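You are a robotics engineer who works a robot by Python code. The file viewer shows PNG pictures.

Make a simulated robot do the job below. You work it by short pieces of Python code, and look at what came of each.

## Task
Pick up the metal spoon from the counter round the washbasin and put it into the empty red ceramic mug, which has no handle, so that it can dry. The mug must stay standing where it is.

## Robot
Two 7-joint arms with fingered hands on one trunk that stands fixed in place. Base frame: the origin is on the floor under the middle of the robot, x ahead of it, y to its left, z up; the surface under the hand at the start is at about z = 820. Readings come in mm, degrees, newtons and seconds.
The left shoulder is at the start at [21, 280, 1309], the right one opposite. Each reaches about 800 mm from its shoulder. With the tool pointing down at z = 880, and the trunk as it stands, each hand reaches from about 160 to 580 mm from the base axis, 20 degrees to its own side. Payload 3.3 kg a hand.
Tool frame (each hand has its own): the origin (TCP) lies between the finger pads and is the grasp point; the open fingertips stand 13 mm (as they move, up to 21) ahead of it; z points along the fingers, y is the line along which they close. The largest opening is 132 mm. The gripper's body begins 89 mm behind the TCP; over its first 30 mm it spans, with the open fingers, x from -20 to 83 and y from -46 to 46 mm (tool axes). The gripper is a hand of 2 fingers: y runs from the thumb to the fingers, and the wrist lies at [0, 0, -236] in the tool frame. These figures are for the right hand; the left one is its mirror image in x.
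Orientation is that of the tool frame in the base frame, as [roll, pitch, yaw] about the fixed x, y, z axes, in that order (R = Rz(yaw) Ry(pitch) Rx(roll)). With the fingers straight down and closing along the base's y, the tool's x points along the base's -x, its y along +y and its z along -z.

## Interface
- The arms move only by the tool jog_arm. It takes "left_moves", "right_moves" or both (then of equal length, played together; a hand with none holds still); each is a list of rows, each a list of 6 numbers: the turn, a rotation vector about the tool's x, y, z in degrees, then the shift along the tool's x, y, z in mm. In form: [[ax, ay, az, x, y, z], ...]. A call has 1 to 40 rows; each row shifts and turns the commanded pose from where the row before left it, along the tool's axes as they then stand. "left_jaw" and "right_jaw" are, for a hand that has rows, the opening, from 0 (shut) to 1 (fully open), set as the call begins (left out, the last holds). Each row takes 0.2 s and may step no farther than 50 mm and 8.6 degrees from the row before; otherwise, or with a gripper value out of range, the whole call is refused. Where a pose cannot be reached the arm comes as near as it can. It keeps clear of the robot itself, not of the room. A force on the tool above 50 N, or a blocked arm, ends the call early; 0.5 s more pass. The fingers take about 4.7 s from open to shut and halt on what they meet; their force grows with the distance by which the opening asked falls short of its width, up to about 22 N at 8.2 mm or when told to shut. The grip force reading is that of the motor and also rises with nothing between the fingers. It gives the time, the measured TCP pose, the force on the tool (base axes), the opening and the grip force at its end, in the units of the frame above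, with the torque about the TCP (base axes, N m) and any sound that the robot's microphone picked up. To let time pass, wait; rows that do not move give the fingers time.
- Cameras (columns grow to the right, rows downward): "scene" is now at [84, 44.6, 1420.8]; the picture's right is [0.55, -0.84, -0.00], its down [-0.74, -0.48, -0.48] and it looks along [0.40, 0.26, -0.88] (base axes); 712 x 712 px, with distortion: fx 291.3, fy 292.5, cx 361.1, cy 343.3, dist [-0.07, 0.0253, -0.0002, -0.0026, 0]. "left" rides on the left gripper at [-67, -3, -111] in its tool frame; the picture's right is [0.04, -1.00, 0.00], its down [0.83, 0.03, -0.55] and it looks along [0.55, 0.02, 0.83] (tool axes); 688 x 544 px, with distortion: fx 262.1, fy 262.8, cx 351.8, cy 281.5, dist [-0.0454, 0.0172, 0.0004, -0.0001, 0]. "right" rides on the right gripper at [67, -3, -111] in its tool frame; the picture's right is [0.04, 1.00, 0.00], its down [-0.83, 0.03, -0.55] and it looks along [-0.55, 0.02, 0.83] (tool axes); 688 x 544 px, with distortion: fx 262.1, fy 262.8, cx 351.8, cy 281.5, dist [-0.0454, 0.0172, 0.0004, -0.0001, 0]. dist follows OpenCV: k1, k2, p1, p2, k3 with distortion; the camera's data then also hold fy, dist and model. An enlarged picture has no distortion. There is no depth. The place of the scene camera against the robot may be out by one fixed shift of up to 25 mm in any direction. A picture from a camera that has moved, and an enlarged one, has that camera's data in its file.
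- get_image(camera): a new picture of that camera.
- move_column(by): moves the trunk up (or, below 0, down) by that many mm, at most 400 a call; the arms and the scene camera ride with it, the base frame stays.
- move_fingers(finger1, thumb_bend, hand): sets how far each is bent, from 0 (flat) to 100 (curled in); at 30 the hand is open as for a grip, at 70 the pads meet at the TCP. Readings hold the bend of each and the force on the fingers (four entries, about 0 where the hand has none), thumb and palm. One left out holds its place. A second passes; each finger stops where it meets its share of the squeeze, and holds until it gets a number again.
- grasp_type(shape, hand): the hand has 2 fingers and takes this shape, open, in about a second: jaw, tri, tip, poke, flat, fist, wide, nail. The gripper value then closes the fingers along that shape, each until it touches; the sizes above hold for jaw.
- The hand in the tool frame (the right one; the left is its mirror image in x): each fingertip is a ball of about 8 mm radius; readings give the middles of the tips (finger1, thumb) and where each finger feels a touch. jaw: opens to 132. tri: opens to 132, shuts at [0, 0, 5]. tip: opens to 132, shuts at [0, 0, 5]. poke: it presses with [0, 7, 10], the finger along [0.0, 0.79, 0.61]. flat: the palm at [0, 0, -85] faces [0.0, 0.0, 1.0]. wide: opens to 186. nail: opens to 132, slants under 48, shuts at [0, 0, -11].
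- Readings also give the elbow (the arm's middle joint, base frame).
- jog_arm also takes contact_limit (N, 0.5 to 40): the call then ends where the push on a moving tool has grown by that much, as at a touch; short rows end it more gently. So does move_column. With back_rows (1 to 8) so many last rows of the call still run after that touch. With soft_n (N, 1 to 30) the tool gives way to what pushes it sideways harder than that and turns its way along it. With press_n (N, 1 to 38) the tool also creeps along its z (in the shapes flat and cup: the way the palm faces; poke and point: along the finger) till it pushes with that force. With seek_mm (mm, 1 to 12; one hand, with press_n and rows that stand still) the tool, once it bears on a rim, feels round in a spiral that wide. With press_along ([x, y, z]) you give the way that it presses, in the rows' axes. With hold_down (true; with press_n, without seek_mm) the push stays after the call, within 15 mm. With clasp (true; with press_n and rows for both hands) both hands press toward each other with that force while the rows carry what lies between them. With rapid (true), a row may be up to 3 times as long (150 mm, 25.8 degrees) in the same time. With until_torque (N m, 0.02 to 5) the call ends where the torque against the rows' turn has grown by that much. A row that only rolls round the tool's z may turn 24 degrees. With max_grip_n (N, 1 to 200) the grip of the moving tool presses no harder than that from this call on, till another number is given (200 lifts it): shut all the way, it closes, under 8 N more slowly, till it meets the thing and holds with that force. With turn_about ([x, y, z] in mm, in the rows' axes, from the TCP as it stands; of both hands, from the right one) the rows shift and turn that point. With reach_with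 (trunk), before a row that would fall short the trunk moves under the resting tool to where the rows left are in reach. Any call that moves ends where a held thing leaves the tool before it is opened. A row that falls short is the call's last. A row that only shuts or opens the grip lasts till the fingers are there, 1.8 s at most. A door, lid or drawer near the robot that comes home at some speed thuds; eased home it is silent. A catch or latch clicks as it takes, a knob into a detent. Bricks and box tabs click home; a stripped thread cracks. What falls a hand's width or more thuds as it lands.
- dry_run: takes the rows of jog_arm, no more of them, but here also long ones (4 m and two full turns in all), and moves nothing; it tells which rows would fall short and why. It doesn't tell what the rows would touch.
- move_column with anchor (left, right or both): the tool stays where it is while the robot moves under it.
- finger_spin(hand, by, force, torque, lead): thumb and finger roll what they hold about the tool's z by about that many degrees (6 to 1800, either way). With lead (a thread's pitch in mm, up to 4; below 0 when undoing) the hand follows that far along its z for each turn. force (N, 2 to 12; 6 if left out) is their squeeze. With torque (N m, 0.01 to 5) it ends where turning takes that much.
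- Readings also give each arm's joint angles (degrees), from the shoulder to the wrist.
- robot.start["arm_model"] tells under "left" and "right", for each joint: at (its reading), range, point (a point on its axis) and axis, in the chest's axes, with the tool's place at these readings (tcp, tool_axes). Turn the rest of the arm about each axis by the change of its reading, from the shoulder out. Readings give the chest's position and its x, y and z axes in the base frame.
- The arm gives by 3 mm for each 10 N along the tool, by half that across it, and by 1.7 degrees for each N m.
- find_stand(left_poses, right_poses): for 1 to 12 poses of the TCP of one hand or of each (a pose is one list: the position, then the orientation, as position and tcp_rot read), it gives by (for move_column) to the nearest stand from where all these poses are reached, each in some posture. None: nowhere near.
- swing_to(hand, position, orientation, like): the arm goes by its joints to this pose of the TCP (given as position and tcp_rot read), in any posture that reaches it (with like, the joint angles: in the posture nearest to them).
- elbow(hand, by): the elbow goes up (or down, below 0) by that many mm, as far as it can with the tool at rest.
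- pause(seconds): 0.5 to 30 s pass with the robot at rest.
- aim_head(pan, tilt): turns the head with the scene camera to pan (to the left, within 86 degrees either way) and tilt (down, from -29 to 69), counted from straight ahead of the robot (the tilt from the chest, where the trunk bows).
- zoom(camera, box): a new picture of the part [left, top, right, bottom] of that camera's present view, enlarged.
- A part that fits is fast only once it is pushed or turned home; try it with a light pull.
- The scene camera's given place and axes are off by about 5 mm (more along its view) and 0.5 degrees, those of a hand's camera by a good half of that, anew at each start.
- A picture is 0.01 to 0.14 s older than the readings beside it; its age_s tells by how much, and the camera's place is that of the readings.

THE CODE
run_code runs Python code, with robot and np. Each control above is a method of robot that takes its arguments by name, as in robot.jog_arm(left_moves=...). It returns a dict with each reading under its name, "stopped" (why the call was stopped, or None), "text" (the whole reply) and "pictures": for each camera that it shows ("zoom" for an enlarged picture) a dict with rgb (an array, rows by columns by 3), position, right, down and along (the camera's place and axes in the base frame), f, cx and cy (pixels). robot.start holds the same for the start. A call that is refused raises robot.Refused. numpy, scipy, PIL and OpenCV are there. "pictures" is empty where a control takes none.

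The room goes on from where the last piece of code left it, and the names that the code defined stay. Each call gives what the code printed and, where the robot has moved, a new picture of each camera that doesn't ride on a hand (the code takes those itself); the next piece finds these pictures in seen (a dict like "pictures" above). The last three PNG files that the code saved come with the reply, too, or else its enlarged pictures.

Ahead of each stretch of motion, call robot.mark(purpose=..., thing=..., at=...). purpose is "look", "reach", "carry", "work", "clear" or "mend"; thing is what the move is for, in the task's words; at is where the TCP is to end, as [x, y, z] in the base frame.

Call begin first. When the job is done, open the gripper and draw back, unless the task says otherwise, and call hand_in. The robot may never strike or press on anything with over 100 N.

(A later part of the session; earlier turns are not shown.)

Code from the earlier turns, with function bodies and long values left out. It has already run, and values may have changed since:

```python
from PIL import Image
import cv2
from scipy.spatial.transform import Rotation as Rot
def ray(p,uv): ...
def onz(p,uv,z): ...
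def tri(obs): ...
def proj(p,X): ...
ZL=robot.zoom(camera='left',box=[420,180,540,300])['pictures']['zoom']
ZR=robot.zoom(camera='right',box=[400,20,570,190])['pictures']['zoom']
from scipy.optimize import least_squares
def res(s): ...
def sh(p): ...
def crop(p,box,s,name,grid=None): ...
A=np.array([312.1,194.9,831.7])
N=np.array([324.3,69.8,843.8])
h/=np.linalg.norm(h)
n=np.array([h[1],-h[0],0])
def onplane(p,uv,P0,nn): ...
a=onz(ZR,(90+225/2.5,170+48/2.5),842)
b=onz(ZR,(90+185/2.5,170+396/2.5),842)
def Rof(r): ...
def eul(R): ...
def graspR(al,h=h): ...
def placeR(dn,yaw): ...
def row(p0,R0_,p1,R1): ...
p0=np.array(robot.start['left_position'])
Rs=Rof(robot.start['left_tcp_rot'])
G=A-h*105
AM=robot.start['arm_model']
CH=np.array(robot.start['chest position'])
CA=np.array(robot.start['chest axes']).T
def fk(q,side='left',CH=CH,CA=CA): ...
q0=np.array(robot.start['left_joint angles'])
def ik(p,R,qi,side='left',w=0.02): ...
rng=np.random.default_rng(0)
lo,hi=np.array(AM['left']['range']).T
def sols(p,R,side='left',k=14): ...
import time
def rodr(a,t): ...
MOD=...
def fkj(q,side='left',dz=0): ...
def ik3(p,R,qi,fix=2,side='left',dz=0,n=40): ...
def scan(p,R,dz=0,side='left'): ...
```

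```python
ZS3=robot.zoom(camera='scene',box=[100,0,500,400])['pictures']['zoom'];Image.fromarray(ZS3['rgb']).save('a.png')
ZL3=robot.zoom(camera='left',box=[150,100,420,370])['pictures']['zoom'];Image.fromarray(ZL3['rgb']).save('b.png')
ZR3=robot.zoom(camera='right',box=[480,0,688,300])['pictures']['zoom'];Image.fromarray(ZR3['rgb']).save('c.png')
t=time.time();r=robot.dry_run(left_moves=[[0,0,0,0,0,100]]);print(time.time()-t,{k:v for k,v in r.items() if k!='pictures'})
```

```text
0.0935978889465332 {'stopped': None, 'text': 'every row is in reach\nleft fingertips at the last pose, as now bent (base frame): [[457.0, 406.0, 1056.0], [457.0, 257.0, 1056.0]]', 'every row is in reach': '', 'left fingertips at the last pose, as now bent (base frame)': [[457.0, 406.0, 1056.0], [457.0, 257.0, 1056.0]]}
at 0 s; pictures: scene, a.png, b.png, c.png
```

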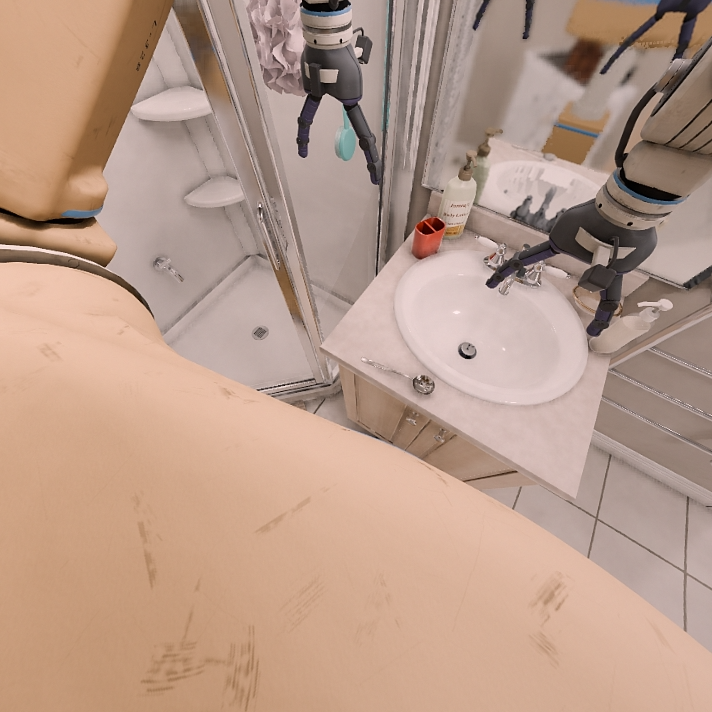

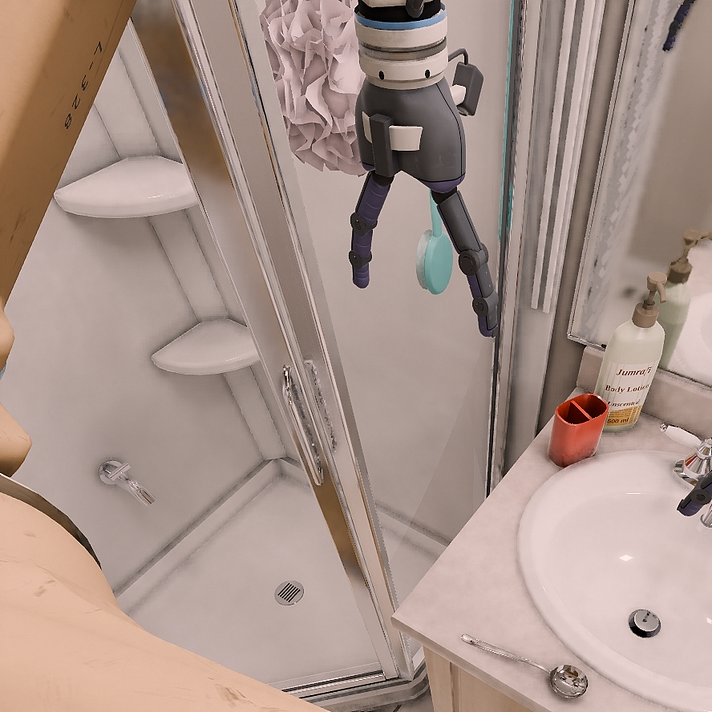

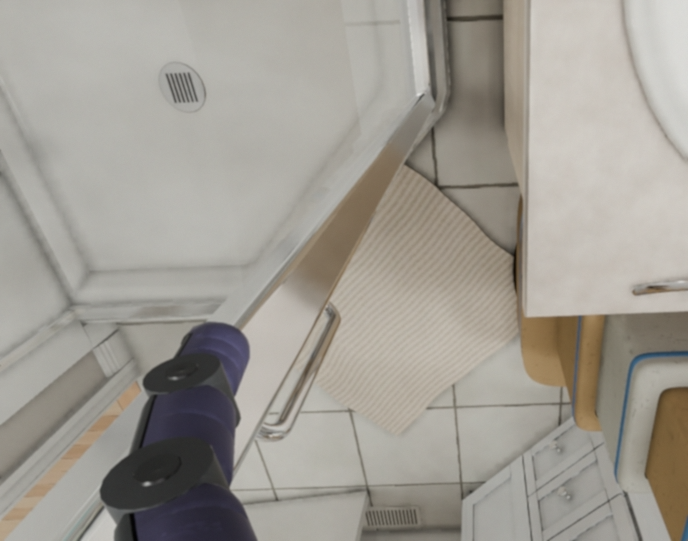

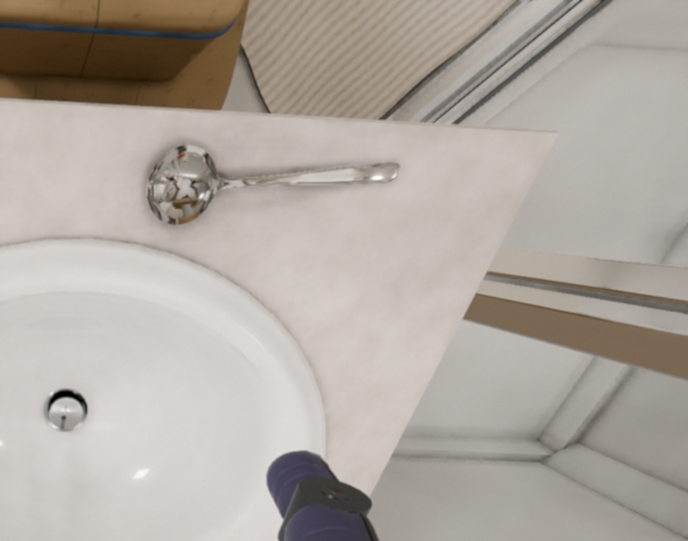

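```python
def dry(P):
    r=robot.dry_run(left_moves=[row(*P[i],*P[i+1]) for i in range(len(P)-1)])
    return r['text'].split('\n')[0]
def handR(pitch,az,spin):
    # fingers tilted from straight down by pitch toward azimuth az, spin about vertical from the start turn
    ax=np.array([np.sin(np.radians(az)),-np.cos(np.radians(az)),0])
    return rodr(ax,np.radians(pitch))@rodr(np.array([0,0,1.]),np.radians(spin))@np.diag([-1.,1,-1])
PG=G+[0,0,60]
for spin in (-84.4,95.6):
    Rg=handR(0,0,spin)
    for W,pitch in [((500,330,1130),0),((530,330,1140),0),((450,330,1130),0),((470,320,1060),45),((440,320,1020),60),((400,320,1100),20),((350,330,1120),0)]:
        for f in (0,.5):
            Rv=handR(pitch,0,spin*f);pv=np.array(W)+236*Rv[:,2]
            print(spin,W,pitch,f,pv.round(),dry([(p0,Rs),(pv,Rv),(PG,Rg),(G,Rg)])[:130])
```

```text
-84.4 (500, 330, 1130) 0 0 [500. 330. 894.] left hand would fall short: row 2, 3 (row 2: the arm would meet the robot's body; short by 249.0 mm and 71.0 degrees; another post
-84.4 (500, 330, 1130) 0 0.5 [500. 330. 894.] left hand would fall short: row 2, 3 (row 2: the arm would meet the robot's body; short by 249.0 mm and 35.0 degrees; another post
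-84.4 (530, 330, 1140) 0 0 [530. 330. 904.] left hand would fall short: row 2, 3 (row 2: the arm would meet the robot's body; short by 243.0 mm and 65.0 degrees; another post
-84.4 (530, 330, 1140) 0 0.5 [530. 330. 904.] left hand would fall short: row 2, 3 (row 2: the arm would meet the robot's body; short by 246.0 mm and 33.0 degrees; another post
-84.4 (450, 330, 1130) 0 0 [450. 330. 894.] left hand would fall short: row 2, 3 (row 2: the arm would meet the robot's body; short by 243.0 mm and 76.0 degrees; another post
-84.4 (450, 330, 1130) 0 0.5 [450. 330. 894.] left hand would fall short: row 2, 3 (row 2: the arm would meet the robot's body; short by 235.0 mm and 36.0 degrees; another post
-84.4 (470, 320, 1060) 45 0 [637. 320. 893.] left hand would fall short: row 2, 3 (row 2: the arm would meet the robot's body; short by 328.0 mm and 79.0 degrees; another post
-84.4 (470, 320, 1060) 45 0.5 [637. 320. 893.] left hand would fall short: row 2, 3 (row 2: the arm would meet the robot's body; short by 330.0 mm and 52.0 degrees; another post
-84.4 (440, 320, 1020) 60 0 [644. 320. 902.] left hand would fall short: row 2, 3 (row 2: the arm would meet the robot's body; short by 350.0 mm and 88.0 degrees; another post
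-84.4 (440, 320, 1020) 60 0.5 [644. 320. 902.] left hand would fall short: row 1, 2, 3 (row 1: the arm would meet the robot's body; short by 269.0 mm and 61.0 degrees; another p
-84.4 (400, 320, 1100) 20 0 [481. 320. 878.] left hand would fall short: row 2, 3 (row 2: the arm would meet the robot's body; short by 254.0 mm and 79.0 degrees; another post
-84.4 (400, 320, 1100) 20 0.5 [481. 320. 878.] left hand would fall short: row 2, 3 (row 2: the arm would meet the robot's body; short by 254.0 mm and 42.0 degrees; another post
-84.4 (350, 330, 1120) 0 0 [350. 330. 884.] left hand would fall short: row 2, 3 (row 2: the arm would meet the robot's body; short by 225.0 mm and 78.0 degrees; another post
-84.4 (350, 330, 1120) 0 0.5 [350. 330. 884.] left hand would fall short: row 2, 3 (row 2: the arm would meet the robot's body; short by 229.0 mm and 40.0 degrees; another post
95.6 (500, 330, 1130) 0 0 [500. 330. 894.] left hand would fall short: row 2, 3 (row 2: the arm would meet the robot's body; short by 235.0 mm and 75.0 degrees; another post
95.6 (500, 330, 1130) 0 0.5 [500. 330. 894.] left hand would fall short: row 2, 3 (row 2: the arm would meet the robot's body; short by 224.0 mm and 36.0 degrees; another post
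95.6 (530, 330, 1140) 0 0 [530. 330. 904.] left hand would fall short: row 2, 3 (row 2: the arm would meet the robot's body; short by 228.0 mm and 69.0 degrees; another post
95.6 (530, 330, 1140) 0 0.5 [530. 330. 904.] left hand would fall short: row 2, 3 (row 2: the arm would meet the robot's body; short by 238.0 mm and 36.0 degrees; another post
95.6 (450, 330, 1130) 0 0 [450. 330. 894.] left hand would fall short: row 2, 3 (row 2: the arm would meet the robot's body; short by 238.0 mm and 84.0 degrees; another post
95.6 (450, 330, 1130) 0 0.5 [450. 330. 894.] left hand would fall short: row 2, 3 (row 2: the arm would meet the robot's body; short by 236.0 mm and 42.0 degrees; another post
95.6 (470, 320, 1060) 45 0 [637. 320. 893.] left hand would fall short: row 2, 3 (row 2: the arm would meet the robot's body; short by 346.0 mm and 91.0 degrees; another post
95.6 (470, 320, 1060) 45 0.5 [637. 320. 893.] left hand would fall short: row 2, 3 (row 2: the arm would meet the robot's body; short by 342.0 mm and 57.0 degrees; another post
95.6 (440, 320, 1020) 60 0 [644. 320. 902.] left hand would fall short: row 2, 3 (row 2: the arm would meet the robot's body; short by 373.0 mm and 102.0 degrees; another pos
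95.6 (440, 320, 1020) 60 0.5 [644. 320. 902.] left hand would fall short: row 2, 3 (row 2: the arm would meet the robot's body; short by 363.0 mm and 69.0 degrees; another post
95.6 (400, 320, 1100) 20 0 [481. 320. 878.] left hand would fall short: row 2, 3 (row 2: the arm would meet the robot's body; short by 263.0 mm and 91.0 degrees; another post
95.6 (400, 320, 1100) 20 0.5 [481. 320. 878.] left hand would fall short: row 2, 3 (row 2: the arm would meet the robot's body; short by 262.0 mm and 48.0 degrees; another post
95.6 (350, 330, 1120) 0 0 [350. 330. 884.] left hand would fall short: row 2, 3 (row 2: the arm would meet the robot's body; short by 232.0 mm and 92.0 degrees; another post
95.6 (350, 330, 1120) 0 0.5 [350. 330. 884.] left hand would fall short: row 2, 3 (row 2: the arm would meet the robot's body; short by 224.0 mm and 44.0 degrees; another post
at 0 s; pictures: scene
```

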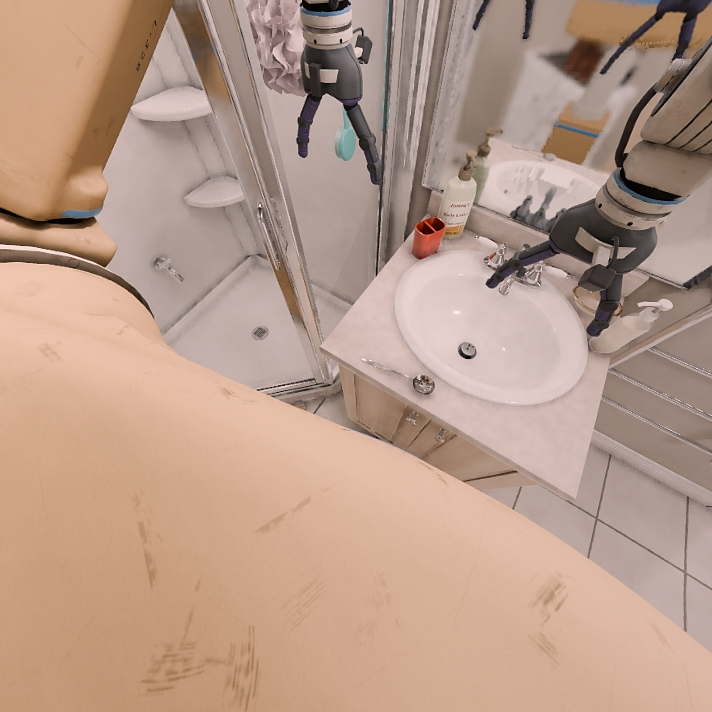

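```python
def jac(q,dz=0):
    pp,RR,P,Ax=fkj(q,'left',dz);return pp,RR,P,np.vstack([np.cross(Ax,pp-P).T,200*Ax.T])
def settle(q,p,R,dz=0,n=20):
    q=np.array(q,float)
    for _ in range(n):
        pp,RR,P,J=jac(q,dz);e=np.r_[p-pp,200*cv2.Rodrigues(R@RR.T)[0].ravel()]
        if np.linalg.norm(e)<.1:break
        d=np.degrees(J.T@np.linalg.solve(J@J.T+4*np.eye(6),e));q+=d*min(1,15/np.abs(d).max())
    return q,np.linalg.norm(e)
def trace(q,p,R,dz=0,steps=260,ds=4,sgn=-1):
    q,e=settle(q,p,R,dz,60);out=[q];last=None
    for i in range(steps):
        v=np.linalg.svd(jac(q,dz)[3])[2][-1]
        if last is None: v=v*np.sign(v[2])*sgn
        elif v@last<0: v=-v
        last=v;q,e=settle(q+ds*v,p,R,dz);out.append(q)
    return np.array(out)
def gR(al,be): return rodr(-h,np.radians(be))@graspR(al)
for al,be in [(0,0),(0,10),(-5,10),(8,10)]:
    R=gR(al,be);print('al,be',al,be,R[:,2].round(2))
    T=trace([94,-8,-140,92,-39,2,196],G,R,sgn=1,steps=150)
    for q in T[::4]:
        ok=np.all((q[:6]>lo[:6])&(q[:6]<hi[:6]))
        if ok: print('   ',q.round(),fkj(q)[2][3].round())
for W,pitch in [((470,320,1060),45),((440,300,1030),60),((430,290,1020),70),((530,330,1140),0)]:
    Rv=handR(pitch,0,0);pv=np.array(W)+236*Rv[:,2];print(W,pitch,pv.round())
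    T=trace([80,-10,140,50,10,-20,-40],pv,Rv,steps=110)
    for q in T[::10]: print('   ',q.round(),fkj(q)[2][3].round())
```

```text
al,be 0 0 [ 0.  0. -1.]
    [  94.   -8. -140.   92.  -39.    2.  196.] [ 308.  220. 1307.]
    [  90.   -4. -131.   91.  -49.   -1.  190.] [ 310.  241. 1286.]
    [  84.    0. -122.   89.  -58.   -6.  185.] [ 310.  258. 1263.]
    [  79.    3. -113.   88.  -66.  -11.  180.] [ 305.  271. 1238.]
    [  72.    5. -103.   85.  -74.  -17.  176.] [ 298.  279. 1212.]
    [ 66.   6. -93.  83. -81. -23. 172.] [ 288.  284. 1188.]
al,be 0 10 [ 0.17  0.02 -0.98]
    [  95.  -12. -140.  100.  -43.  -13.  204.] [ 304.  204. 1307.]
    [  89.   -6. -132.   99.  -52.  -16.  199.] [ 308.  229. 1284.]
    [  84.   -2. -123.   97.  -61.  -20.  194.] [ 308.  249. 1258.]
    [  77.    2. -114.   96.  -69.  -25.  189.] [ 303.  266. 1231.]
    [  71.    5. -104.   94.  -77.  -31.  185.] [ 294.  277. 1203.]
al,be -5 10 [ 0.18 -0.07 -0.98]
    [  95.   -7. -141.  103.  -37.  -17.  200.] [ 309.  228. 1307.]
    [  89.   -1. -132.  102.  -46.  -20.  195.] [ 312.  255. 1284.]
    [  83.    4. -123.  101.  -55.  -24.  190.] [ 309.  277. 1257.]
    [  77.    8. -113.  100.  -63.  -28.  185.] [ 303.  294. 1229.]
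    [  70.   10. -104.   99.  -71.  -33.  181.] [ 292.  306. 1200.]
    [ 63.  12. -93.  97. -78. -38. 177.] [ 279.  312. 1172.]
al,be 8 10 [ 0.16  0.16 -0.98]
    [  94.  -19. -140.   92.  -50.   -4.  207.] [ 291.  168. 1302.]
    [  89.  -14. -132.   90.  -59.   -8.  202.] [ 298.  189. 1281.]
    [  83.  -10. -124.   88.  -68.  -14.  197.] [ 300.  207. 1257.]
    [  77.   -7. -115.   86.  -76.  -20.  192.] [ 297.  222. 1231.]
    [  71.   -4. -106.   84.  -84.  -27.  188.] [ 291.  232. 1205.]
(470, 320, 1060) 45 [637. 320. 893.]
    [ 82. -15. 132.  58.  19. -22. -50.] [ 302.  226. 1246.]
    [ 71. -22. 105.  58.  23. -29. -26.] [ 284.  200. 1209.]
    [ 58. -23.  77.  58.  22. -36.  -1.] [ 261.  192. 1166.]
    [ 46. -19.  51.  59.  17. -43.  25.] [ 236.  205. 1124.]
    [ 37. -11.  29.  60.   8. -47.  54.] [ 214.  240. 1092.]
    [ 33.   1.   9.  60.  -4. -48.  84.] [ 202.  289. 1078.]
    [ 34.  13. -11.  59. -15. -44. 114.] [ 203.  342. 1087.]
    [ 41.  24. -35.  58. -21. -38. 142.] [ 217.  384. 1116.]
    [ 52.  30. -63.  58. -23. -31. 167.] [ 236.  407. 1154.]
    [ 65.  32. -92.  58. -21. -24. 190.] [ 258.  411. 1195.]
    [  77.   28. -121.   59.  -15.  -19.  213.] [ 280.  397. 1233.]
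    [  86.   19. -149.   60.   -7.  -15.  237.] [ 298.  364. 1264.]
(440, 300, 1030) 60 [644. 300. 912.]
    [ 80. -19. 140.  65.  -1. -38. -45.] [ 294.  202. 1236.]
    [ 68. -27. 113.  65.  -4. -37. -18.] [ 268.  172. 1195.]
    [ 54. -29.  86.  65.  -6. -36.   7.] [ 239.  165. 1150.]
    [ 40. -25.  58.  65.  -6. -34.  32.] [ 209.  182. 1107.]
    [ 30. -15.  32.  65.  -5. -32.  58.] [ 185.  222. 1073.]
    [ 26.  -1.   7.  65.  -4. -31.  86.] [ 172.  279. 1057.]
    [ 27.  13. -18.  65.  -1. -30. 113.] [ 175.  340. 1066.]
    [ 35.  25. -45.  65.   2. -30. 139.] [ 192.  387. 1096.]
    [ 47.  32. -73.  65.   4. -31. 164.] [ 218.  413. 1137.]
    [  62.   33. -102.   65.    6.  -32.  187.] [ 247.  416. 1180.]
    [  75.   28. -130.   65.    6.  -34.  211.] [ 276.  397. 1222.]
    [  85.   17. -156.   65.    5.  -36.  238.] [ 299.  355. 1254.]
(430, 290, 1020) 70 [652. 290. 939.]
    [ 79. -20. 146.  66. -16. -46. -41.] [ 291.  198. 1231.]
    [ 68. -27. 121.  65. -21. -40. -14.] [ 265.  168. 1191.]
    [ 54. -30.  93.  65. -22. -34.  10.] [ 234.  161. 1147.]
    [ 40. -26.  64.  65. -19. -28.  33.] [ 204.  175. 1105.]
    [ 29. -17.  37.  66. -13. -23.  57.] [ 178.  211. 1071.]
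    [ 24.  -4.  10.  66.  -5. -20.  82.] [ 163.  265. 1052.]
    [ 24.  10. -16.  66.   5. -20. 107.] [ 164.  325. 1056.]
    [ 31.  22. -43.  66.  13. -23. 131.] [ 182.  374. 1082.]
    [ 43.  30. -71.  65.  19. -28. 154.] [ 209.  403. 1119.]
    [  57.   32. -100.   65.   22.  -33.  177.] [ 239.  411. 1161.]
    [  71.   28. -128.   65.   21.  -40.  201.] [ 268.  398. 1203.]
    [  81.   19. -153.   66.   16.  -46.  228.] [ 294.  362. 1240.]
(530, 330, 1140) 0 [530. 330. 904.]
    [ 84.   5. 149.  22.  51.  48. -49.] [ 305.  323. 1250.]
    [ 91.   3. 160.  40.  29.  47. -71.] [ 312.  304. 1286.]
    [ 94.   5. 178.  46.   3.  48. -93.] [ 313.  308. 1299.]
    [  92.    8.  196.   42.  -24.   47. -116.] [ 312.  315. 1291.]
    [  86.    7.  211.   27.  -48.   47. -138.] [ 309.  302. 1260.]
    [  75.    0.  201.    1.  -50.   63. -143.] [ 295.  271. 1204.]
    [  65.    0.  187.  -16.  -32.   79. -124.] [ 273.  280. 1159.]
    [ 61.   4. 183. -23.  -3.  84. -99.] [ 261.  302. 1142.]
    [ 63.   9. 180. -18.  26.  81. -72.] [ 265.  325. 1152.]
    [ 72.  11. 167.  -4.  47.  68. -51.] [ 282.  343. 1191.]
    [ 83.   6. 149.  20.  52.  49. -48.] [ 304.  325. 1247.]
    [ 91.   3. 159.  40.  31.  47. -69.] [ 312.  304. 1285.]
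at 0 s; pictures: none, as the robot has not moved
```

```python
import re
def short(t):
    if t.startswith('every'): return 'OK'
    m=re.search(r'\(row (\d+): (.*?); short by ([\d.]+) mm and ([\d.]+)',t)
    return f"r{m.group(1)} {m.group(2)[-14:]} {m.group(3)}/{m.group(4)}" if m else t[:120]
for al in (0,-8,-15,-22):
    for be in (0,-10):
        o=[]
        for dz in (0,60,100,130,160):
            R=gR(al,be);d=np.array([0,0,dz])
            o.append(short(dry([(p0,Rs),(np.array([400,300,930])-d,handR(0,0,-40)),(G+[0,0,35]-d,R),(G-d,R)])))
        print(al,be,o)
```

```text
0 0 ["r1 e robot's body 36.0/6.0", "r2 e robot's body 224.0/44.0", "r2 e robot's body 209.0/41.0", "r2 e robot's body 208.0/40.0", "r2 e robot's body 196.0/38.0"]
0 -10 ["r1 e robot's body 36.0/6.0", "r2 e robot's body 217.0/43.0", "r2 e robot's body 206.0/41.0", "r2 e robot's body 199.0/40.0", "r2 e robot's body 181.0/36.0"]
-8 0 ["r1 e robot's body 36.0/6.0", "r2 e robot's body 218.0/44.0", "r2 e robot's body 208.0/42.0", "r2 e robot's body 200.0/40.0", "r2 e robot's body 191.0/38.0"]
-8 -10 ["r1 e robot's body 36.0/6.0", "r2 e robot's body 214.0/43.0", "r2 e robot's body 197.0/39.0", "r2 e robot's body 188.0/37.0", "r2 e robot's body 172.0/34.0"]
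-15 0 ["r1 e robot's body 36.0/6.0", "r2 e robot's body 216.0/44.0", "r2 e robot's body 205.0/42.0", "r2 e robot's body 199.0/41.0", "r2 e robot's body 181.0/37.0"]
-15 -10 ["r1 e robot's body 36.0/6.0", "r2 e robot's body 211.0/43.0", "r2 e robot's body 194.0/40.0", "r2 e robot's body 180.0/37.0", "r2 e robot's body 151.0/31.0"]
-22 0 ["r1 e robot's body 36.0/6.0", "r2 e robot's body 213.0/46.0", "r2 e robot's body 199.0/43.0", "r2 e robot's body 181.0/39.0", "r2 e robot's body 170.0/37.0"]
-22 -10 ["r1 e robot's body 36.0/6.0", "r2 e robot's body 206.0/44.0", "r2 e robot's body 181.0/38.0", "r2 e robot's body 158.0/33.0", "r2 e robot's body 132.0/28.0"]
at 0 s; pictures: scene
```

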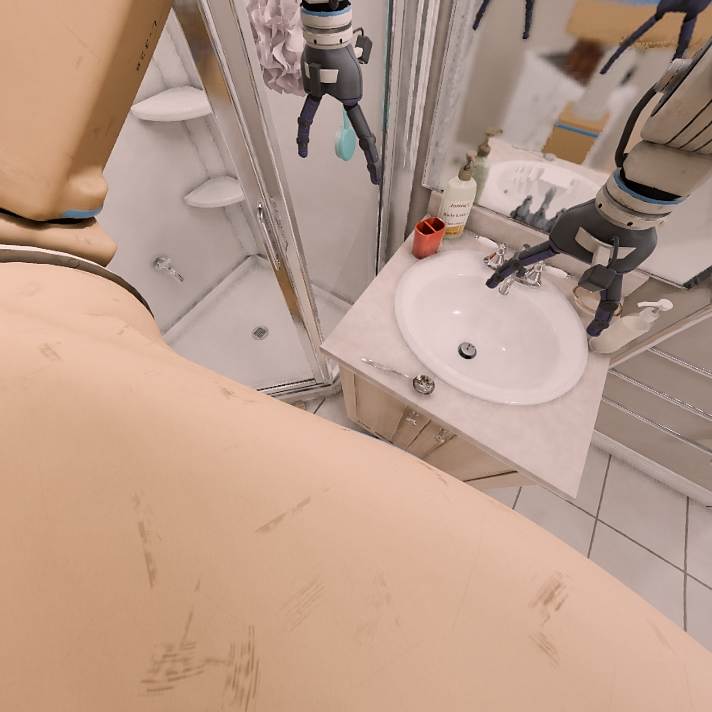

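```python
for a,b in [((459,333,1159),(459,150,1159)),((459,333,1000),(459,150,1000)),((459,333,880),(459,150,880)),((400,333,760),(400,100,760)),((300,350,760),(300,100,760)),((530,330,900),(500,100,900))]:
    a=np.array(a,float);b=np.array(b,float)
    t=dry([(p0,Rs),(a,Rs),(b,Rs)]);m=re.search(r'short by ([\d.]+)',t);s=float(m.group(1))
    ps=b+(a-b)/np.linalg.norm(a-b)*s
    print(short(t),ps.round(),[ik3(ps-[4,0,-2],Rs,[100,-10,q3,70,50,40,-60])[0].round() for q3 in (144,)])
for flip in (0,1):
  for al in (-8,0,8):
    for be in (-8,0,8):
        R=gR(al,be)@(np.diag([-1,-1,1]) if flip else np.eye(3))
        print(flip,al,be,[dry([(p0,Rs),(G+[0,0,dz],R)]).split('degrees')[1][:70] for dz in (0,60)])
```

```text
r2 e robot's body 124.0/0.0 [ 459.  274. 1159.] [array([135., -17., 144.,  81.,  60.,  48., -56.])]
r2 e robot's body 135.0/0.0 [ 459.  285. 1000.] [array([116., -18., 144.,  85.,  46.,  28., -66.])]
r2 e robot's body 125.0/0.0 [459. 275. 880.] [array([ 97., -17., 144.,  73.,  41.,  20., -61.])]
r2 e robot's body 163.0/0.0 [400. 263. 760.] [array([ 79., -19., 144.,  69.,  32.,   7., -60.])]
r2 e robot's body 206.0/0.0 [300. 306. 760.] [array([ 80., -20., 144.,  95.,  33., -14., -72.])]
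Traceback (most recent call last):
  File "code14", line 4, in <module>
    t=dry([(p0,Rs),(a,Rs),(b,Rs)]);m=re.search(r'short by ([\d.]+)',t);s=float(m.group(1))
                                                                               ^^^^^^^
AttributeError: 'NoneType' object has no attribute 'group'
at 0 s; pictures: scene
```

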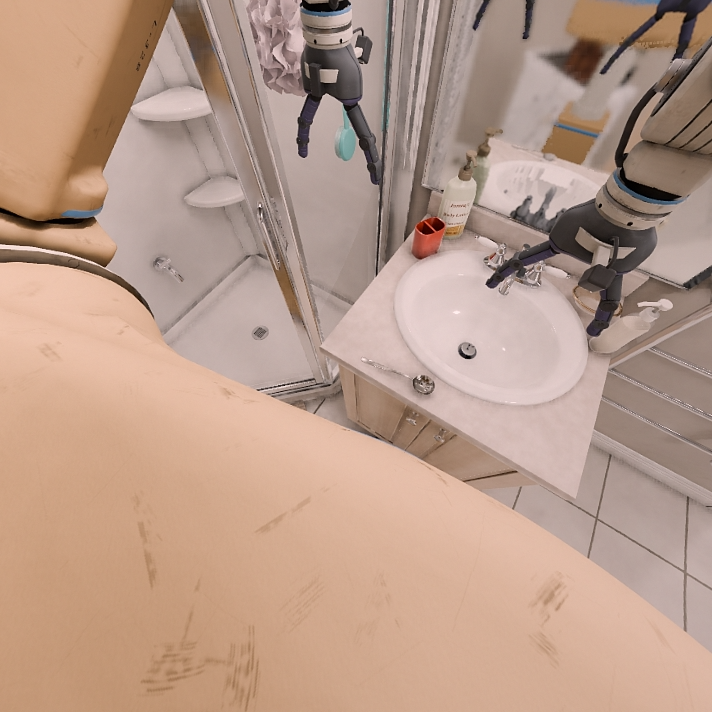

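```python
print(t)
for flip in (0,1):
  for al in (-8,0,8):
    for be in (-8,0,8):
        R=gR(al,be)@(np.diag([-1,-1,1]) if flip else np.eye(3))
        print(flip,al,be,[dry([(p0,Rs),(G+[0,0,dz],R)]).split('degrees')[-1][:70] for dz in (0,60)])
```

```text
every row is in reach
0 -8 -8 ['; another posture of the arm reaches the last pose; with reach_with th', '; another posture of the arm reaches the last pose; with reach_with th']
0 -8 0 ['; another posture of the arm reaches the last pose; with reach_with th', '; another posture of the arm reaches the last pose; with reach_with th']
0 -8 8 ['; another posture of the arm reaches the last pose; with reach_with th', '; another posture of the arm reaches the last pose; with reach_with th']
0 0 -8 ['; another posture of the arm reaches the last pose; with reach_with th', '; another posture of the arm reaches the last pose; with reach_with th']
0 0 0 ['; another posture of the arm reaches the last pose; with reach_with th', '; another posture of the arm reaches the last pose; with reach_with th']
0 0 8 ['; another posture of the arm reaches the last pose; with reach_with th', '; another posture of the arm reaches the last pose; with reach_with th']
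0 8 -8 ['; the last pose is in reach with the trunk moved by -50.0 mm; with rea', '; another posture of the arm reaches the last pose; with reach_with th']
0 8 0 ['; another posture of the arm reaches the last pose; with reach_with th', '; another posture of the arm reaches the last pose; with reach_with th']
0 8 8 ['; another posture of the arm reaches the last pose; with reach_with th', '; another posture of the arm reaches the last pose; with reach_with th']
1 -8 -8 ['; another posture of the arm reaches the last pose; with reach_with th', '; another posture of the arm reaches the last pose; with reach_with th']
1 -8 0 ['; another posture of the arm reaches the last pose; with reach_with th', '; another posture of the arm reaches the last pose; with reach_with th']
1 -8 8 ['; another posture of the arm reaches the last pose; with reach_with th', '; another posture of the arm reaches the last pose; with reach_with th']
1 0 -8 ['; another posture of the arm reaches the last pose; with reach_with th', '; another posture of the arm reaches the last pose; with reach_with th']
1 0 0 ['; another posture of the arm reaches the last pose; with reach_with th', '; another posture of the arm reaches the last pose; with reach_with th']
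1 0 8 ['; another posture of the arm reaches the last pose; with reach_with th', '; another posture of the arm reaches the last pose; with reach_with th']
1 8 -8 ['; another posture of the arm reaches the last pose; with reach_with th', '; another posture of the arm reaches the last pose; with reach_with th']
1 8 0 ['; another posture of the arm reaches the last pose; with reach_with th', '; another posture of the arm reaches the last pose; with reach_with th']
1 8 8 ['; another posture of the arm reaches the last pose; with reach_with th', '; another posture of the arm reaches the last pose; with reach_with th']
at 0 s; pictures: scene
```

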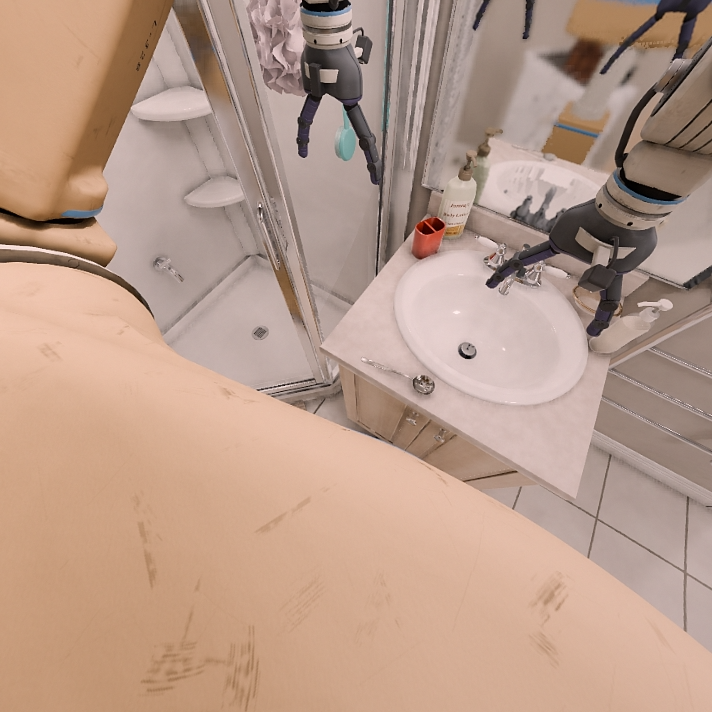

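```python
My=np.diag([1.,-1,1]);Mx=np.diag([-1.,1,1]);FL=np.diag([-1.,-1,1])
pr0=np.array(robot.start['right_position']);Rr0=Rof(robot.start['right_tcp_rot'])
def drym(P):
    Q=[(pr0,Rr0)]+[(My@np.array(p,float),My@R@Mx) for p,R in P]
    return robot.dry_run(right_moves=[row(*Q[i],*Q[i+1]) for i in range(len(Q)-1)])['text'].split('\n')[0]
print(fkj(robot.start['right_joint angles'])[:2])
for flip in (0,1):
    F=FL if flip else np.eye(3)
    for al in (0,8):
        for yaw in (0,15,30):
            Rg=graspR(al)@F;Rp=placeR(al+8,yaw)@F
            pre=[((380,120,1000),handR(0,0,90))]+([] if flip else [((350,120,950),handR(0,0,0))])
            P=pre+[(G+[0,0,60],Rg),(G,Rg),(G+[0,0,60],Rg),((600,215,1050),Rp),((668,235,1040),Rp),((668,235,942),Rp),((580,235-88*np.tan(np.radians(yaw)),980),Rp)]
            print(flip,al,yaw,short(drym(P)))
for W,pitch in [((480,330,1130),0),((490,330,1200),10),((480,320,1130),20),((490,310,1130),30),((500,300,1130),30),((490,280,1090),40)]:
    Rv=handR(pitch,0,0);pv=np.array(W)+236*Rv[:,2];print(W,pitch,pv.round())
    T=trace([95,-10,140,60,30,10,-50],pv,Rv,steps=130)
    for q in T[::10]: print('   ',q.round(),fkj(q)[2][3].round())
for al,be,up in [(0,0,0),(0,10,0),(0,10,50),(0,0,50)]:
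    R=gR(al,be);print('B al,be',al,be,up)
    T=trace([24,0,-60,88,64,-113,1],G+[0,0,up],R,sgn=1,steps=60)
    for q in T[::6]: print('   ',q.round(),fkj(q)[2][3].round())
```

```text
5.   -2.   68.   20. -105.   69.] [ 217.  304. 1092.]
    [  36.    3.    9.   68.  -11. -105.   92.] [ 216.  300. 1090.]
    [  40.    2.   19.   63.  -42. -105.  115.] [ 227.  302. 1101.]
    [  46.    5.   23.   51.  -69. -104.  139.] [ 246.  317. 1124.]
    [ 53.  12.   8.  36. -85. -89. 161.] [ 265.  346. 1160.]
    [ 60.  18. -19.  31. -88. -65. 172.] [ 276.  361. 1189.]
(490, 330, 1200) 10 [531. 330. 968.]
    [104. -11. 137.  67.  47.  20. -62.] [ 308.  246. 1355.]
    [ 94. -15. 112.  59.  67.   6. -46.] [ 309.  229. 1316.]
    [ 84. -16.  85.  51.  80. -12. -33.] [ 308.  228. 1278.]
    [ 75. -14.  58.  44.  88. -35. -23.] [ 304.  235. 1247.]
    [ 68.  -9.  30.  39.  93. -60. -13.] [ 299.  248. 1222.]
    [ 63.  -3.   3.  38.  94. -86.  -2.] [ 292.  265. 1199.]
    [  56.    4.  -18.   48.   84. -105.   16.] [ 277.  293. 1166.]
    [  48.    7.  -15.   63.   58. -107.   41.] [ 255.  308. 1135.]
    [  44.    6.   -5.   71.   28. -106.   64.] [ 241.  307. 1116.]
    [  42.    3.    6.   73.   -3. -105.   86.] [ 237.  300. 1111.]
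    [  45.    1.   18.   70.  -34. -106.  108.] [ 244.  296. 1119.]
    [  50.    1.   26.   61.  -63. -107.  131.] [ 260.  301. 1140.]
    [  57.    6.   24.   45.  -87. -103.  156.] [ 277.  326. 1172.]
    [ 62.  15.   0.  38. -94. -81. 172.] [ 284.  355. 1201.]
(480, 320, 1130) 20 [561. 320. 908.]
    [ 95. -12. 138.  65.  37.   5. -62.] [ 311.  237. 1309.]
    [ 85. -18. 111.  60.  53.  -7. -44.] [ 304.  214. 1270.]
    [ 74. -20.  83.  55.  63. -23. -27.] [ 293.  207. 1230.]
    [ 63. -18.  54.  52.  68. -43. -10.] [ 280.  211. 1191.]
    [ 52. -13.  28.  53.  66. -63.   8.] [ 263.  226. 1152.]
    [ 44.  -7.   9.  60.  52. -78.  33.] [ 240.  252. 1116.]
    [ 38.  -2.   4.  67.  26. -84.  60.] [ 221.  275. 1095.]
    [ 36.   2.   6.  69.  -3. -85.  87.] [ 214.  294. 1088.]
    [ 38.   6.   7.  66. -32. -83. 113.] [ 220.  316. 1096.]
    [ 43.  13.  -0.  58. -56. -75. 141.] [ 235.  346. 1119.]
    [ 51.  21. -22.  53. -67. -59. 164.] [ 252.  376. 1154.]
    [ 61.  27. -50.  52. -68. -39. 181.] [ 264.  394. 1191.]
    [ 72.  30. -79.  55. -62. -21. 197.] [ 276.  402. 1228.]
    [  83.   29. -108.   60.  -52.   -6.  213.] [ 286.  398. 1267.]
(490, 310, 1130) 30 [608. 310. 926.]
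    [ 94. -14. 138.  62.  31.  -2. -59.] [ 310.  231. 1304.]
    [ 84. -20. 111.  58.  45. -13. -39.] [ 301.  206. 1267.]
    [ 73. -22.  82.  55.  52. -27. -20.] [ 289.  197. 1226.]
    [ 61. -20.  54.  54.  54. -44.  -0.] [ 274.  201. 1185.]
    [ 50. -15.  29.  57.  48. -59.  23.] [ 255.  218. 1143.]
    [ 42.  -8.  13.  62.  30. -70.  50.] [ 235.  248. 1111.]
    [ 39.  -1.   6.  65.   5. -73.  79.] [ 224.  280. 1097.]
    [ 39.   7.   1.  64. -21. -72. 108.] [ 225.  315. 1100.]
    [ 44.  15. -11.  59. -42. -64. 136.] [ 237.  351. 1123.]
    [ 53.  23. -33.  55. -53. -50. 161.] [ 253.  381. 1159.]
    [ 64.  28. -60.  54. -54. -34. 182.] [ 268.  396. 1199.]
    [ 75.  29. -90.  57. -49. -19. 200.] [ 281.  398. 1239.]
    [  87.   26. -119.   60.  -39.   -7.  219.] [ 293.  387. 1279.]
    [  96.   19. -146.   64.  -24.    1.  238.] [ 303.  360. 1313.]
(500, 300, 1130) 30 [618. 300. 926.]
    [ 93. -13. 139.  58.  30.   1. -58.] [ 310.  232. 1299.]
    [ 84. -19. 111.  54.  44. -10. -37.] [ 302.  211. 1266.]
    [ 73. -21.  83.  50.  51. -24. -17.] [ 292.  202. 1229.]
    [ 62. -20.  54.  49.  52. -41.   3.] [ 278.  204. 1191.]
    [ 52. -15.  29.  53.  46. -57.  25.] [ 260.  218. 1152.]
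    [ 44.  -8.  12.  58.  29. -68.  53.] [ 242.  246. 1119.]
    [ 41.  -1.   4.  61.   5. -72.  81.] [ 232.  280. 1105.]
    [ 42.   7.  -2.  60. -21. -70. 110.] [ 234.  314. 1110.]
    [ 47.  15. -15.  54. -41. -61. 139.] [ 247.  348. 1135.]
    [ 56.  22. -38.  50. -51. -47. 163.] [ 264.  372. 1172.]
    [ 67.  25. -66.  50. -52. -30. 183.] [ 278.  381. 1210.]
    [ 78.  25. -95.  52. -47. -15. 203.] [ 290.  380. 1246.]
    [  88.   22. -124.   56.  -36.   -3.  222.] [ 300.  367. 1282.]
    [  96.   14. -151.   60.  -21.    5.  243.] [ 308.  340. 1311.]
(490, 280, 1090) 40 [642. 280. 909.]
    [ 87. -16. 140.  57.  20. -10. -54.] [ 305.  217. 1272.]
    [ 78. -23. 111.  55.  29. -18. -31.] [ 291.  191. 1239.]
    [ 66. -26.  82.  54.  33. -27.  -9.] [ 274.  181. 1200.]
    [ 55. -23.  54.  54.  33. -38.  14.] [ 255.  186. 1160.]
    [ 45. -17.  30.  56.  26. -48.  41.] [ 236.  209. 1123.]
    [ 39.  -7.  10.  58.  12. -54.  70.] [ 223.  249. 1098.]
    [ 38.   4.  -5.  58.  -6. -55. 100.] [ 220.  296. 1094.]
    [ 42.  14. -23.  57. -21. -51. 130.] [ 231.  340. 1112.]
    [ 51.  22. -46.  54. -31. -42. 157.] [ 249.  369. 1147.]
    [ 62.  25. -73.  54. -34. -31. 181.] [ 269.  380. 1187.]
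    [  74.   24. -102.   54.  -31.  -21.  204.] [ 286.  375. 1226.]
    [  85.   19. -130.   56.  -23.  -12.  227.] [ 301.  355. 1262.]
    [  91.   10. -158.   58.  -12.   -7.  250.] [ 311.  319. 1288.]
    [  93.   -2. -184.   58.    2.   -5.  274.] [ 314.  273. 1295.]
B al,be 0 0 0
    [  25.   -0.  -60.   88.   64. -113.    1.] [ 154.  256. 1048.]
    [  19.   -1.  -52.   92.   46. -110.   12.] [ 133.  254. 1039.]
    [  15.   -3.  -43.   94.   27. -108.   23.] [ 116.  247. 1033.]
    [  12.   -5.  -35.   95.    7. -108.   34.] [ 102.  237. 1030.]
    [  10.   -9.  -27.   95.  -12. -108.   45.] [  94.  223. 1031.]
    [   9.  -13.  -18.   93.  -31. -109.   56.] [  92.  206. 1034.]
    [  10.  -18.  -10.   91.  -50. -111.   66.] [  95.  187. 1041.]
    [  12.  -23.   -0.   87.  -68. -114.   77.] [ 102.  168. 1051.]
    [  15.  -28.   10.   82.  -85. -120.   86.] [ 113.  147. 1065.]
    [  19.  -34.   23.   77.  -99. -129.   92.] [ 124.  126. 1082.]
    [  24.  -40.   39.   72. -111. -139.   94.] [ 137.  108. 1102.]
B al,be 0 10 0
    [  25.    5.  -72.   96.   67. -107.   10.] [ 151.  281. 1046.]
    [  20.    5.  -63.   99.   48. -104.   21.] [ 130.  283. 1036.]
    [  15.    5.  -55.  101.   29. -102.   32.] [ 111.  281. 1030.]
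    [  11.    3.  -47.  102.   10. -102.   43.] [  96.  274. 1025.]
    [   9.   -0.  -38.  102.  -10. -102.   53.] [  86.  262. 1023.]
    [   7.   -4.  -30.  101.  -29. -102.   64.] [  80.  246. 1023.]
    [   7.   -9.  -23.   99.  -48. -104.   75.] [  79.  226. 1026.]
    [   7.  -14.  -14.   96.  -67. -107.   86.] [  82.  204. 1032.]
    [   8.  -20.   -5.   92.  -85. -111.   95.] [  87.  177. 1042.]
    [  10.  -28.    6.   87. -101. -119.  101.] [  94.  148. 1058.]
    [  13.  -36.   20.   83. -114. -129.  102.] [ 101.  118. 1078.]
B al,be 0 10 50
    [  34.    9.  -77.  105.   64. -118.   20.] [ 189.  298. 1069.]
    [  26.    8.  -66.  107.   46. -115.   27.] [ 160.  295. 1051.]
    [  20.    5.  -56.  109.   27. -113.   35.] [ 133.  285. 1038.]
    [  14.    1.  -46.  109.    8. -112.   43.] [ 110.  268. 1029.]
    [  10.   -4.  -36.  109.  -11. -112.   51.] [  91.  246. 1026.]
    [   7.  -10.  -26.  109.  -30. -113.   60.] [  79.  219. 1028.]
    [   5.  -17.  -16.  107.  -49. -115.   67.] [  72.  188. 1035.]
    [   5.  -25.   -6.  105.  -67. -119.   75.] [  71.  155. 1049.]
    [   6.  -34.    5.  102.  -85. -124.   80.] [  76.  122. 1069.]
    [  10.  -42.   18.   98. -100. -131.   84.] [  85.   92. 1094.]
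    [  16.  -50.   34.   95. -113. -139.   85.] [  98.   69. 1122.]
B al,be 0 0 50
    [  32.    4.  -66.   97.   63. -125.    9.] [ 186.  276. 1066.]
    [  25.    2.  -55.   99.   45. -121.   17.] [ 160.  267. 1051.]
    [  20.   -2.  -45.  101.   27. -119.   26.] [ 136.  253. 1040.]
    [  15.   -6.  -35.  102.    8. -118.   34.] [ 117.  234. 1035.]
    [  12.  -12.  -26.  102.  -11. -118.   43.] [ 103.  211. 1036.]
    [  10.  -18.  -16.  101.  -30. -119.   52.] [  95.  184. 1042.]
    [  10.  -25.   -6.   99.  -49. -122.   60.] [  93.  157. 1053.]
    [  12.  -32.    5.   96.  -66. -126.   68.] [  98.  129. 1070.]
    [  15.  -39.   18.   93.  -82. -132.   74.] [ 106.  104. 1091.]
    [  21.  -46.   33.   89.  -96. -139.   78.] [ 119.   83. 1116.]
    [  29.  -51.   49.   85. -108. -148.   80.] [ 133.   68. 1141.]
at 0 s; pictures: scene
```

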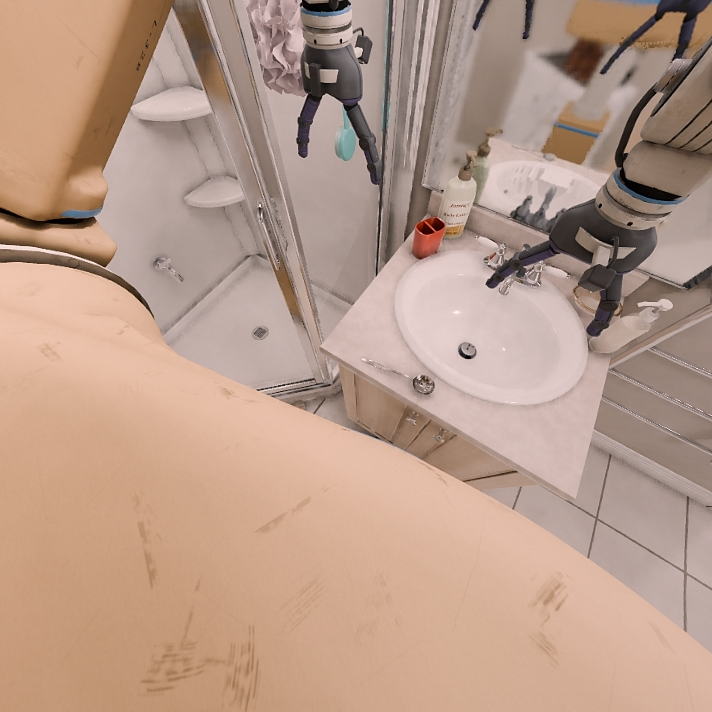

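```python
print(fkj(robot.start['right_joint angles'])[:2])
for flip in (0,1):
    F=FL if flip else np.eye(3)
    for al in (0,8):
        for yaw in (0,15,30):
            Rg=graspR(al)@F;Rp=placeR(al+8,yaw)@F
            pre=[((380,120,1000),handR(0,0,135 if flip else 225))]
            P=pre+[(G+[0,0,60],Rg),(G,Rg),(G+[0,0,60],Rg),((600,215,1050),Rp),((668,235,1040),Rp),((668,235,942),Rp),((580,235-88*np.tan(np.radians(yaw)),980),Rp)]
            print(flip,al,yaw,short(drym(P)))
```

```text
(array([ 402.01268424,   51.02135816, 1111.83119198]), array([[ 0.99993607,  0.00018659,  0.00320055],
       [ 0.00020407, -1.0000002 ,  0.00116814],
       [ 0.00320114, -0.00116207, -0.99993614]]))
0 0 0 r2  the shoulder) 19.0/9.0
0 0 15 r2  the shoulder) 19.0/9.0
0 0 30 r2  the shoulder) 19.0/9.0
0 8 0 r2  the shoulder) 27.0/13.0
0 8 15 r2  the shoulder) 27.0/13.0
0 8 30 r2  the shoulder) 27.0/13.0
1 0 0 OK
1 0 15 OK
1 0 30 r5  the shoulder) 48.0/19.0
1 8 0 OK
1 8 15 OK
1 8 30 OK
at 0 s; pictures: scene
```

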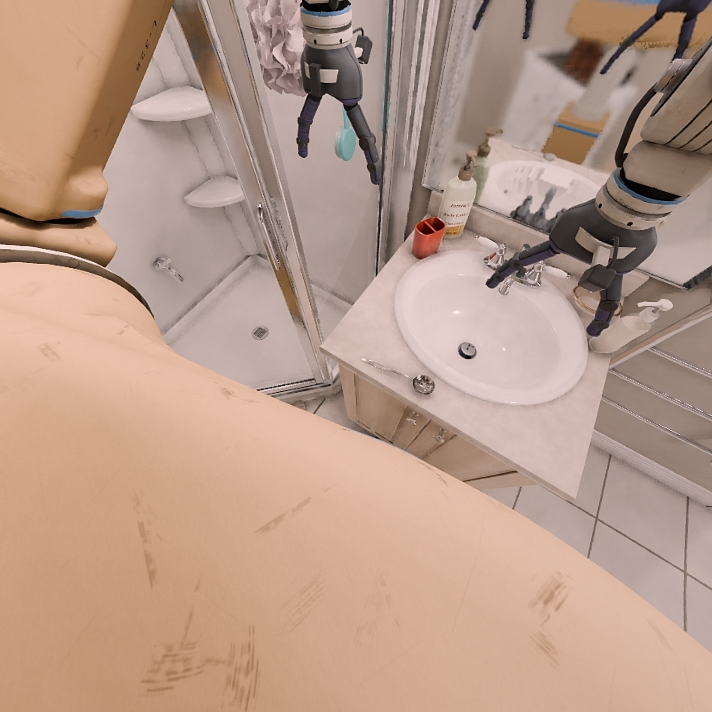

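```python
def tail(Rg,al,yaw,F=np.eye(3),Rup=None,up=50):
    Rp=placeR(al+8,yaw)@F;Rup=Rg if Rup is None else Rup
    return [(G+[0,0,up],Rup),(G,Rg),(G+[0,0,up],Rup),((600,215,1050),Rp),((668,235,1040),Rp),((668,235,942),Rp),((580,235-88*np.tan(np.radians(yaw)),980),Rp)]
for al in (-5,0,8):
    for yaw in (0,15):
        print('A neg',al,yaw,short(drym([((380,120,1000),handR(0,0,60)),((350,120,950),handR(0,0,-30))]+tail(graspR(al),al,yaw))))
for pre in ([((560,280,1050),handR(30,0,90)),((620,280,1150),handR(90,0,0)),((550,280,1250),handR(130,0,-30)),((620,300,1050),handR(90,0,-60)),((560,300,910),handR(20,0,-60))],):
  for al,be,bu in [(0,0,10),(0,5,15),(0,10,15),(0,15,20),(0,25,25),(-10,10,15),(-10,25,25)]:
    print('B',al,be,bu,drym(pre+tail(gR(al,be),al,0,Rup=gR(al,bu),up=40))[:200])
```

```text
A neg -5 0 r6  the shoulder) 157.0/52.0
A neg -5 15 r6  the shoulder) 89.0/32.0
A neg 0 0 r6  the shoulder) 72.0/24.0
A neg 0 15 OK
A neg 8 0 OK
A neg 8 15 OK
B 0 0 10 right hand would fall short: row 2, 3, 4, 5, 6, 9, 12 (row 2: joint 3, 7 at its end (1 is at the shoulder); short by 7.0 mm and 7.0 degrees; another posture of the arm reaches the last pose; with reac
B 0 5 15 right hand would fall short: row 2, 3, 4, 5, 6, 9, 12 (row 2: joint 3, 7 at its end (1 is at the shoulder); short by 7.0 mm and 7.0 degrees; another posture of the arm reaches the last pose; with reac
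B 0 10 15 right hand would fall short: row 2, 3, 4, 5, 6, 9, 12 (row 2: joint 3, 7 at its end (1 is at the shoulder); short by 7.0 mm and 7.0 degrees; another posture of the arm reaches the last pose; with reac
B 0 15 20 right hand would fall short: row 2, 3, 4, 5, 6, 9, 12 (row 2: joint 3, 7 at its end (1 is at the shoulder); short by 7.0 mm and 7.0 degrees; another posture of the arm reaches the last pose; with reac
B 0 25 25 right hand would fall short: row 2, 3, 4, 5, 6, 9, 12 (row 2: joint 3, 7 at its end (1 is at the shoulder); short by 7.0 mm and 7.0 degrees; another posture of the arm reaches the last pose; with reac
B -10 10 15 right hand would fall short: row 2, 3, 4, 5, 6, 9, 10, 11, 12 (row 2: joint 3, 7 at its end (1 is at the shoulder); short by 7.0 mm and 7.0 degrees; another posture of the arm reaches the last pose; w
B -10 25 25 right hand would fall short: row 2, 3, 4, 5, 6, 9, 10, 11, 12 (row 2: joint 3, 7 at its end (1 is at the shoulder); short by 7.0 mm and 7.0 degrees; another posture of the arm reaches the last pose; w
at 0 s; pictures: scene
```

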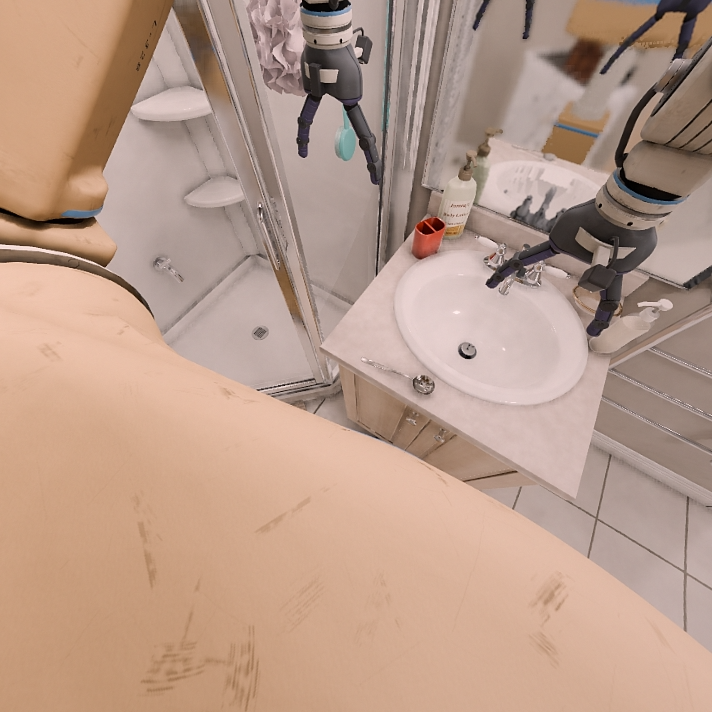

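```python
for W,pitch in [((500,332,1150),25),((510,332,1150),25),((515,332,1160),25),((505,335,1160),20),((520,330,1160),28)]:
    Rv=handR(pitch,0,0);pv=np.array(W)+236*Rv[:,2]
    T=trace([95,-10,140,60,30,10,-50],pv-[4,0,-2],Rv,steps=80)
    Y=max(fkj(q)[2][4][1] for q in T)
    print(W,pitch,pv.round(),'min',T.min(0).round(),'max',T.max(0).round(),round(Y),short(dry([(p0,Rs),(pv,Rv)])))
from scipy.interpolate import PchipInterpolator,CubicSpline
from scipy.spatial.transform import RotationSpline,Slerp
def path(P,v=35,w=6.5,ease=True):
    ps=np.array([p for p,_ in P],float);Rr=Rot.from_matrix([R for _,R in P])
    c=[max(np.linalg.norm(ps[i+1]-ps[i])/v,np.degrees((Rr[i].inv()*Rr[i+1]).magnitude())/w,1e-3) for i in range(len(P)-1)]
    s=np.r_[0,np.cumsum(c)]
    fp=PchipInterpolator(s,ps);Q=Rr.as_quat()
    for i in range(1,len(Q)):
        if Q[i]@Q[i-1]<0:Q[i]*=-1
    fq=PchipInterpolator(s,Q)
    u=np.linspace(0,s[-1],400);pp=fp(u);rr=Rot.from_quat(fq(u))
    d=np.maximum(np.linalg.norm(np.diff(pp,axis=0),axis=1)/v,np.degrees((rr[:-1].inv()*rr[1:]).magnitude())/w)+1e-9
    L=np.r_[0,np.cumsum(d)];n=int(np.ceil(L[-1]))+(2 if ease else 0)
    wt=np.minimum(1,np.minimum(np.arange(1,n+1),np.arange(n,0,-1))/3) if ease else np.ones(n)
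    uu=np.interp(np.r_[0,np.cumsum(wt)]/wt.sum()*L[-1],L,u)
    Ps=[(fp(x),Rot.from_quat(fq(x)).as_matrix()) for x in uu]
    return [[float(x) for x in row(*Ps[i],*Ps[i+1])] for i in range(n)],Ps
def show(r):
    print(r['stopped'],{k[5:]:r[k] for k in r if k.startswith('left_')},r.get('chest position'),r.get('clock'))
    for l in r['text'].split('\n'):
        if not re.match(r'(left_|right_|clock|chest|head|trunk)',l):print('  >',l)
def pose(r): return np.array(r['left_position'],float),Rof(r['left_tcp_rot'])
```

```text
(500, 332, 1150) 25 [600. 332. 936.] min [ 41. -17.   4.  49. -40. -81. -61.] max [ 96.  10. 137.  65.  64.   4. 122.] 368 OK
(510, 332, 1150) 25 [610. 332. 936.] min [ 43. -15.  -0.  43. -41. -79. -60.] max [ 95.  12. 138.  61.  61.   7. 125.] 371 OK
(515, 332, 1160) 25 [615. 332. 946.] min [ 45. -14.   1.  41. -40. -80. -60.] max [ 96.  12. 138.  60.  62.   9. 124.] 370 OK
(505, 335, 1160) 20 [586. 335. 938.] min [ 43. -14.   5.  43. -31. -87. -61.] max [ 97.   7. 138.  65.  70.  11. 110.] 360 OK
(520, 330, 1160) 28 [631. 330. 952.] min [ 46. -14.  -7.  40. -43. -76. -59.] max [ 95.  14. 138.  58.  58.   7. 131.] 372 OK
at 0 s; pictures: scene
```

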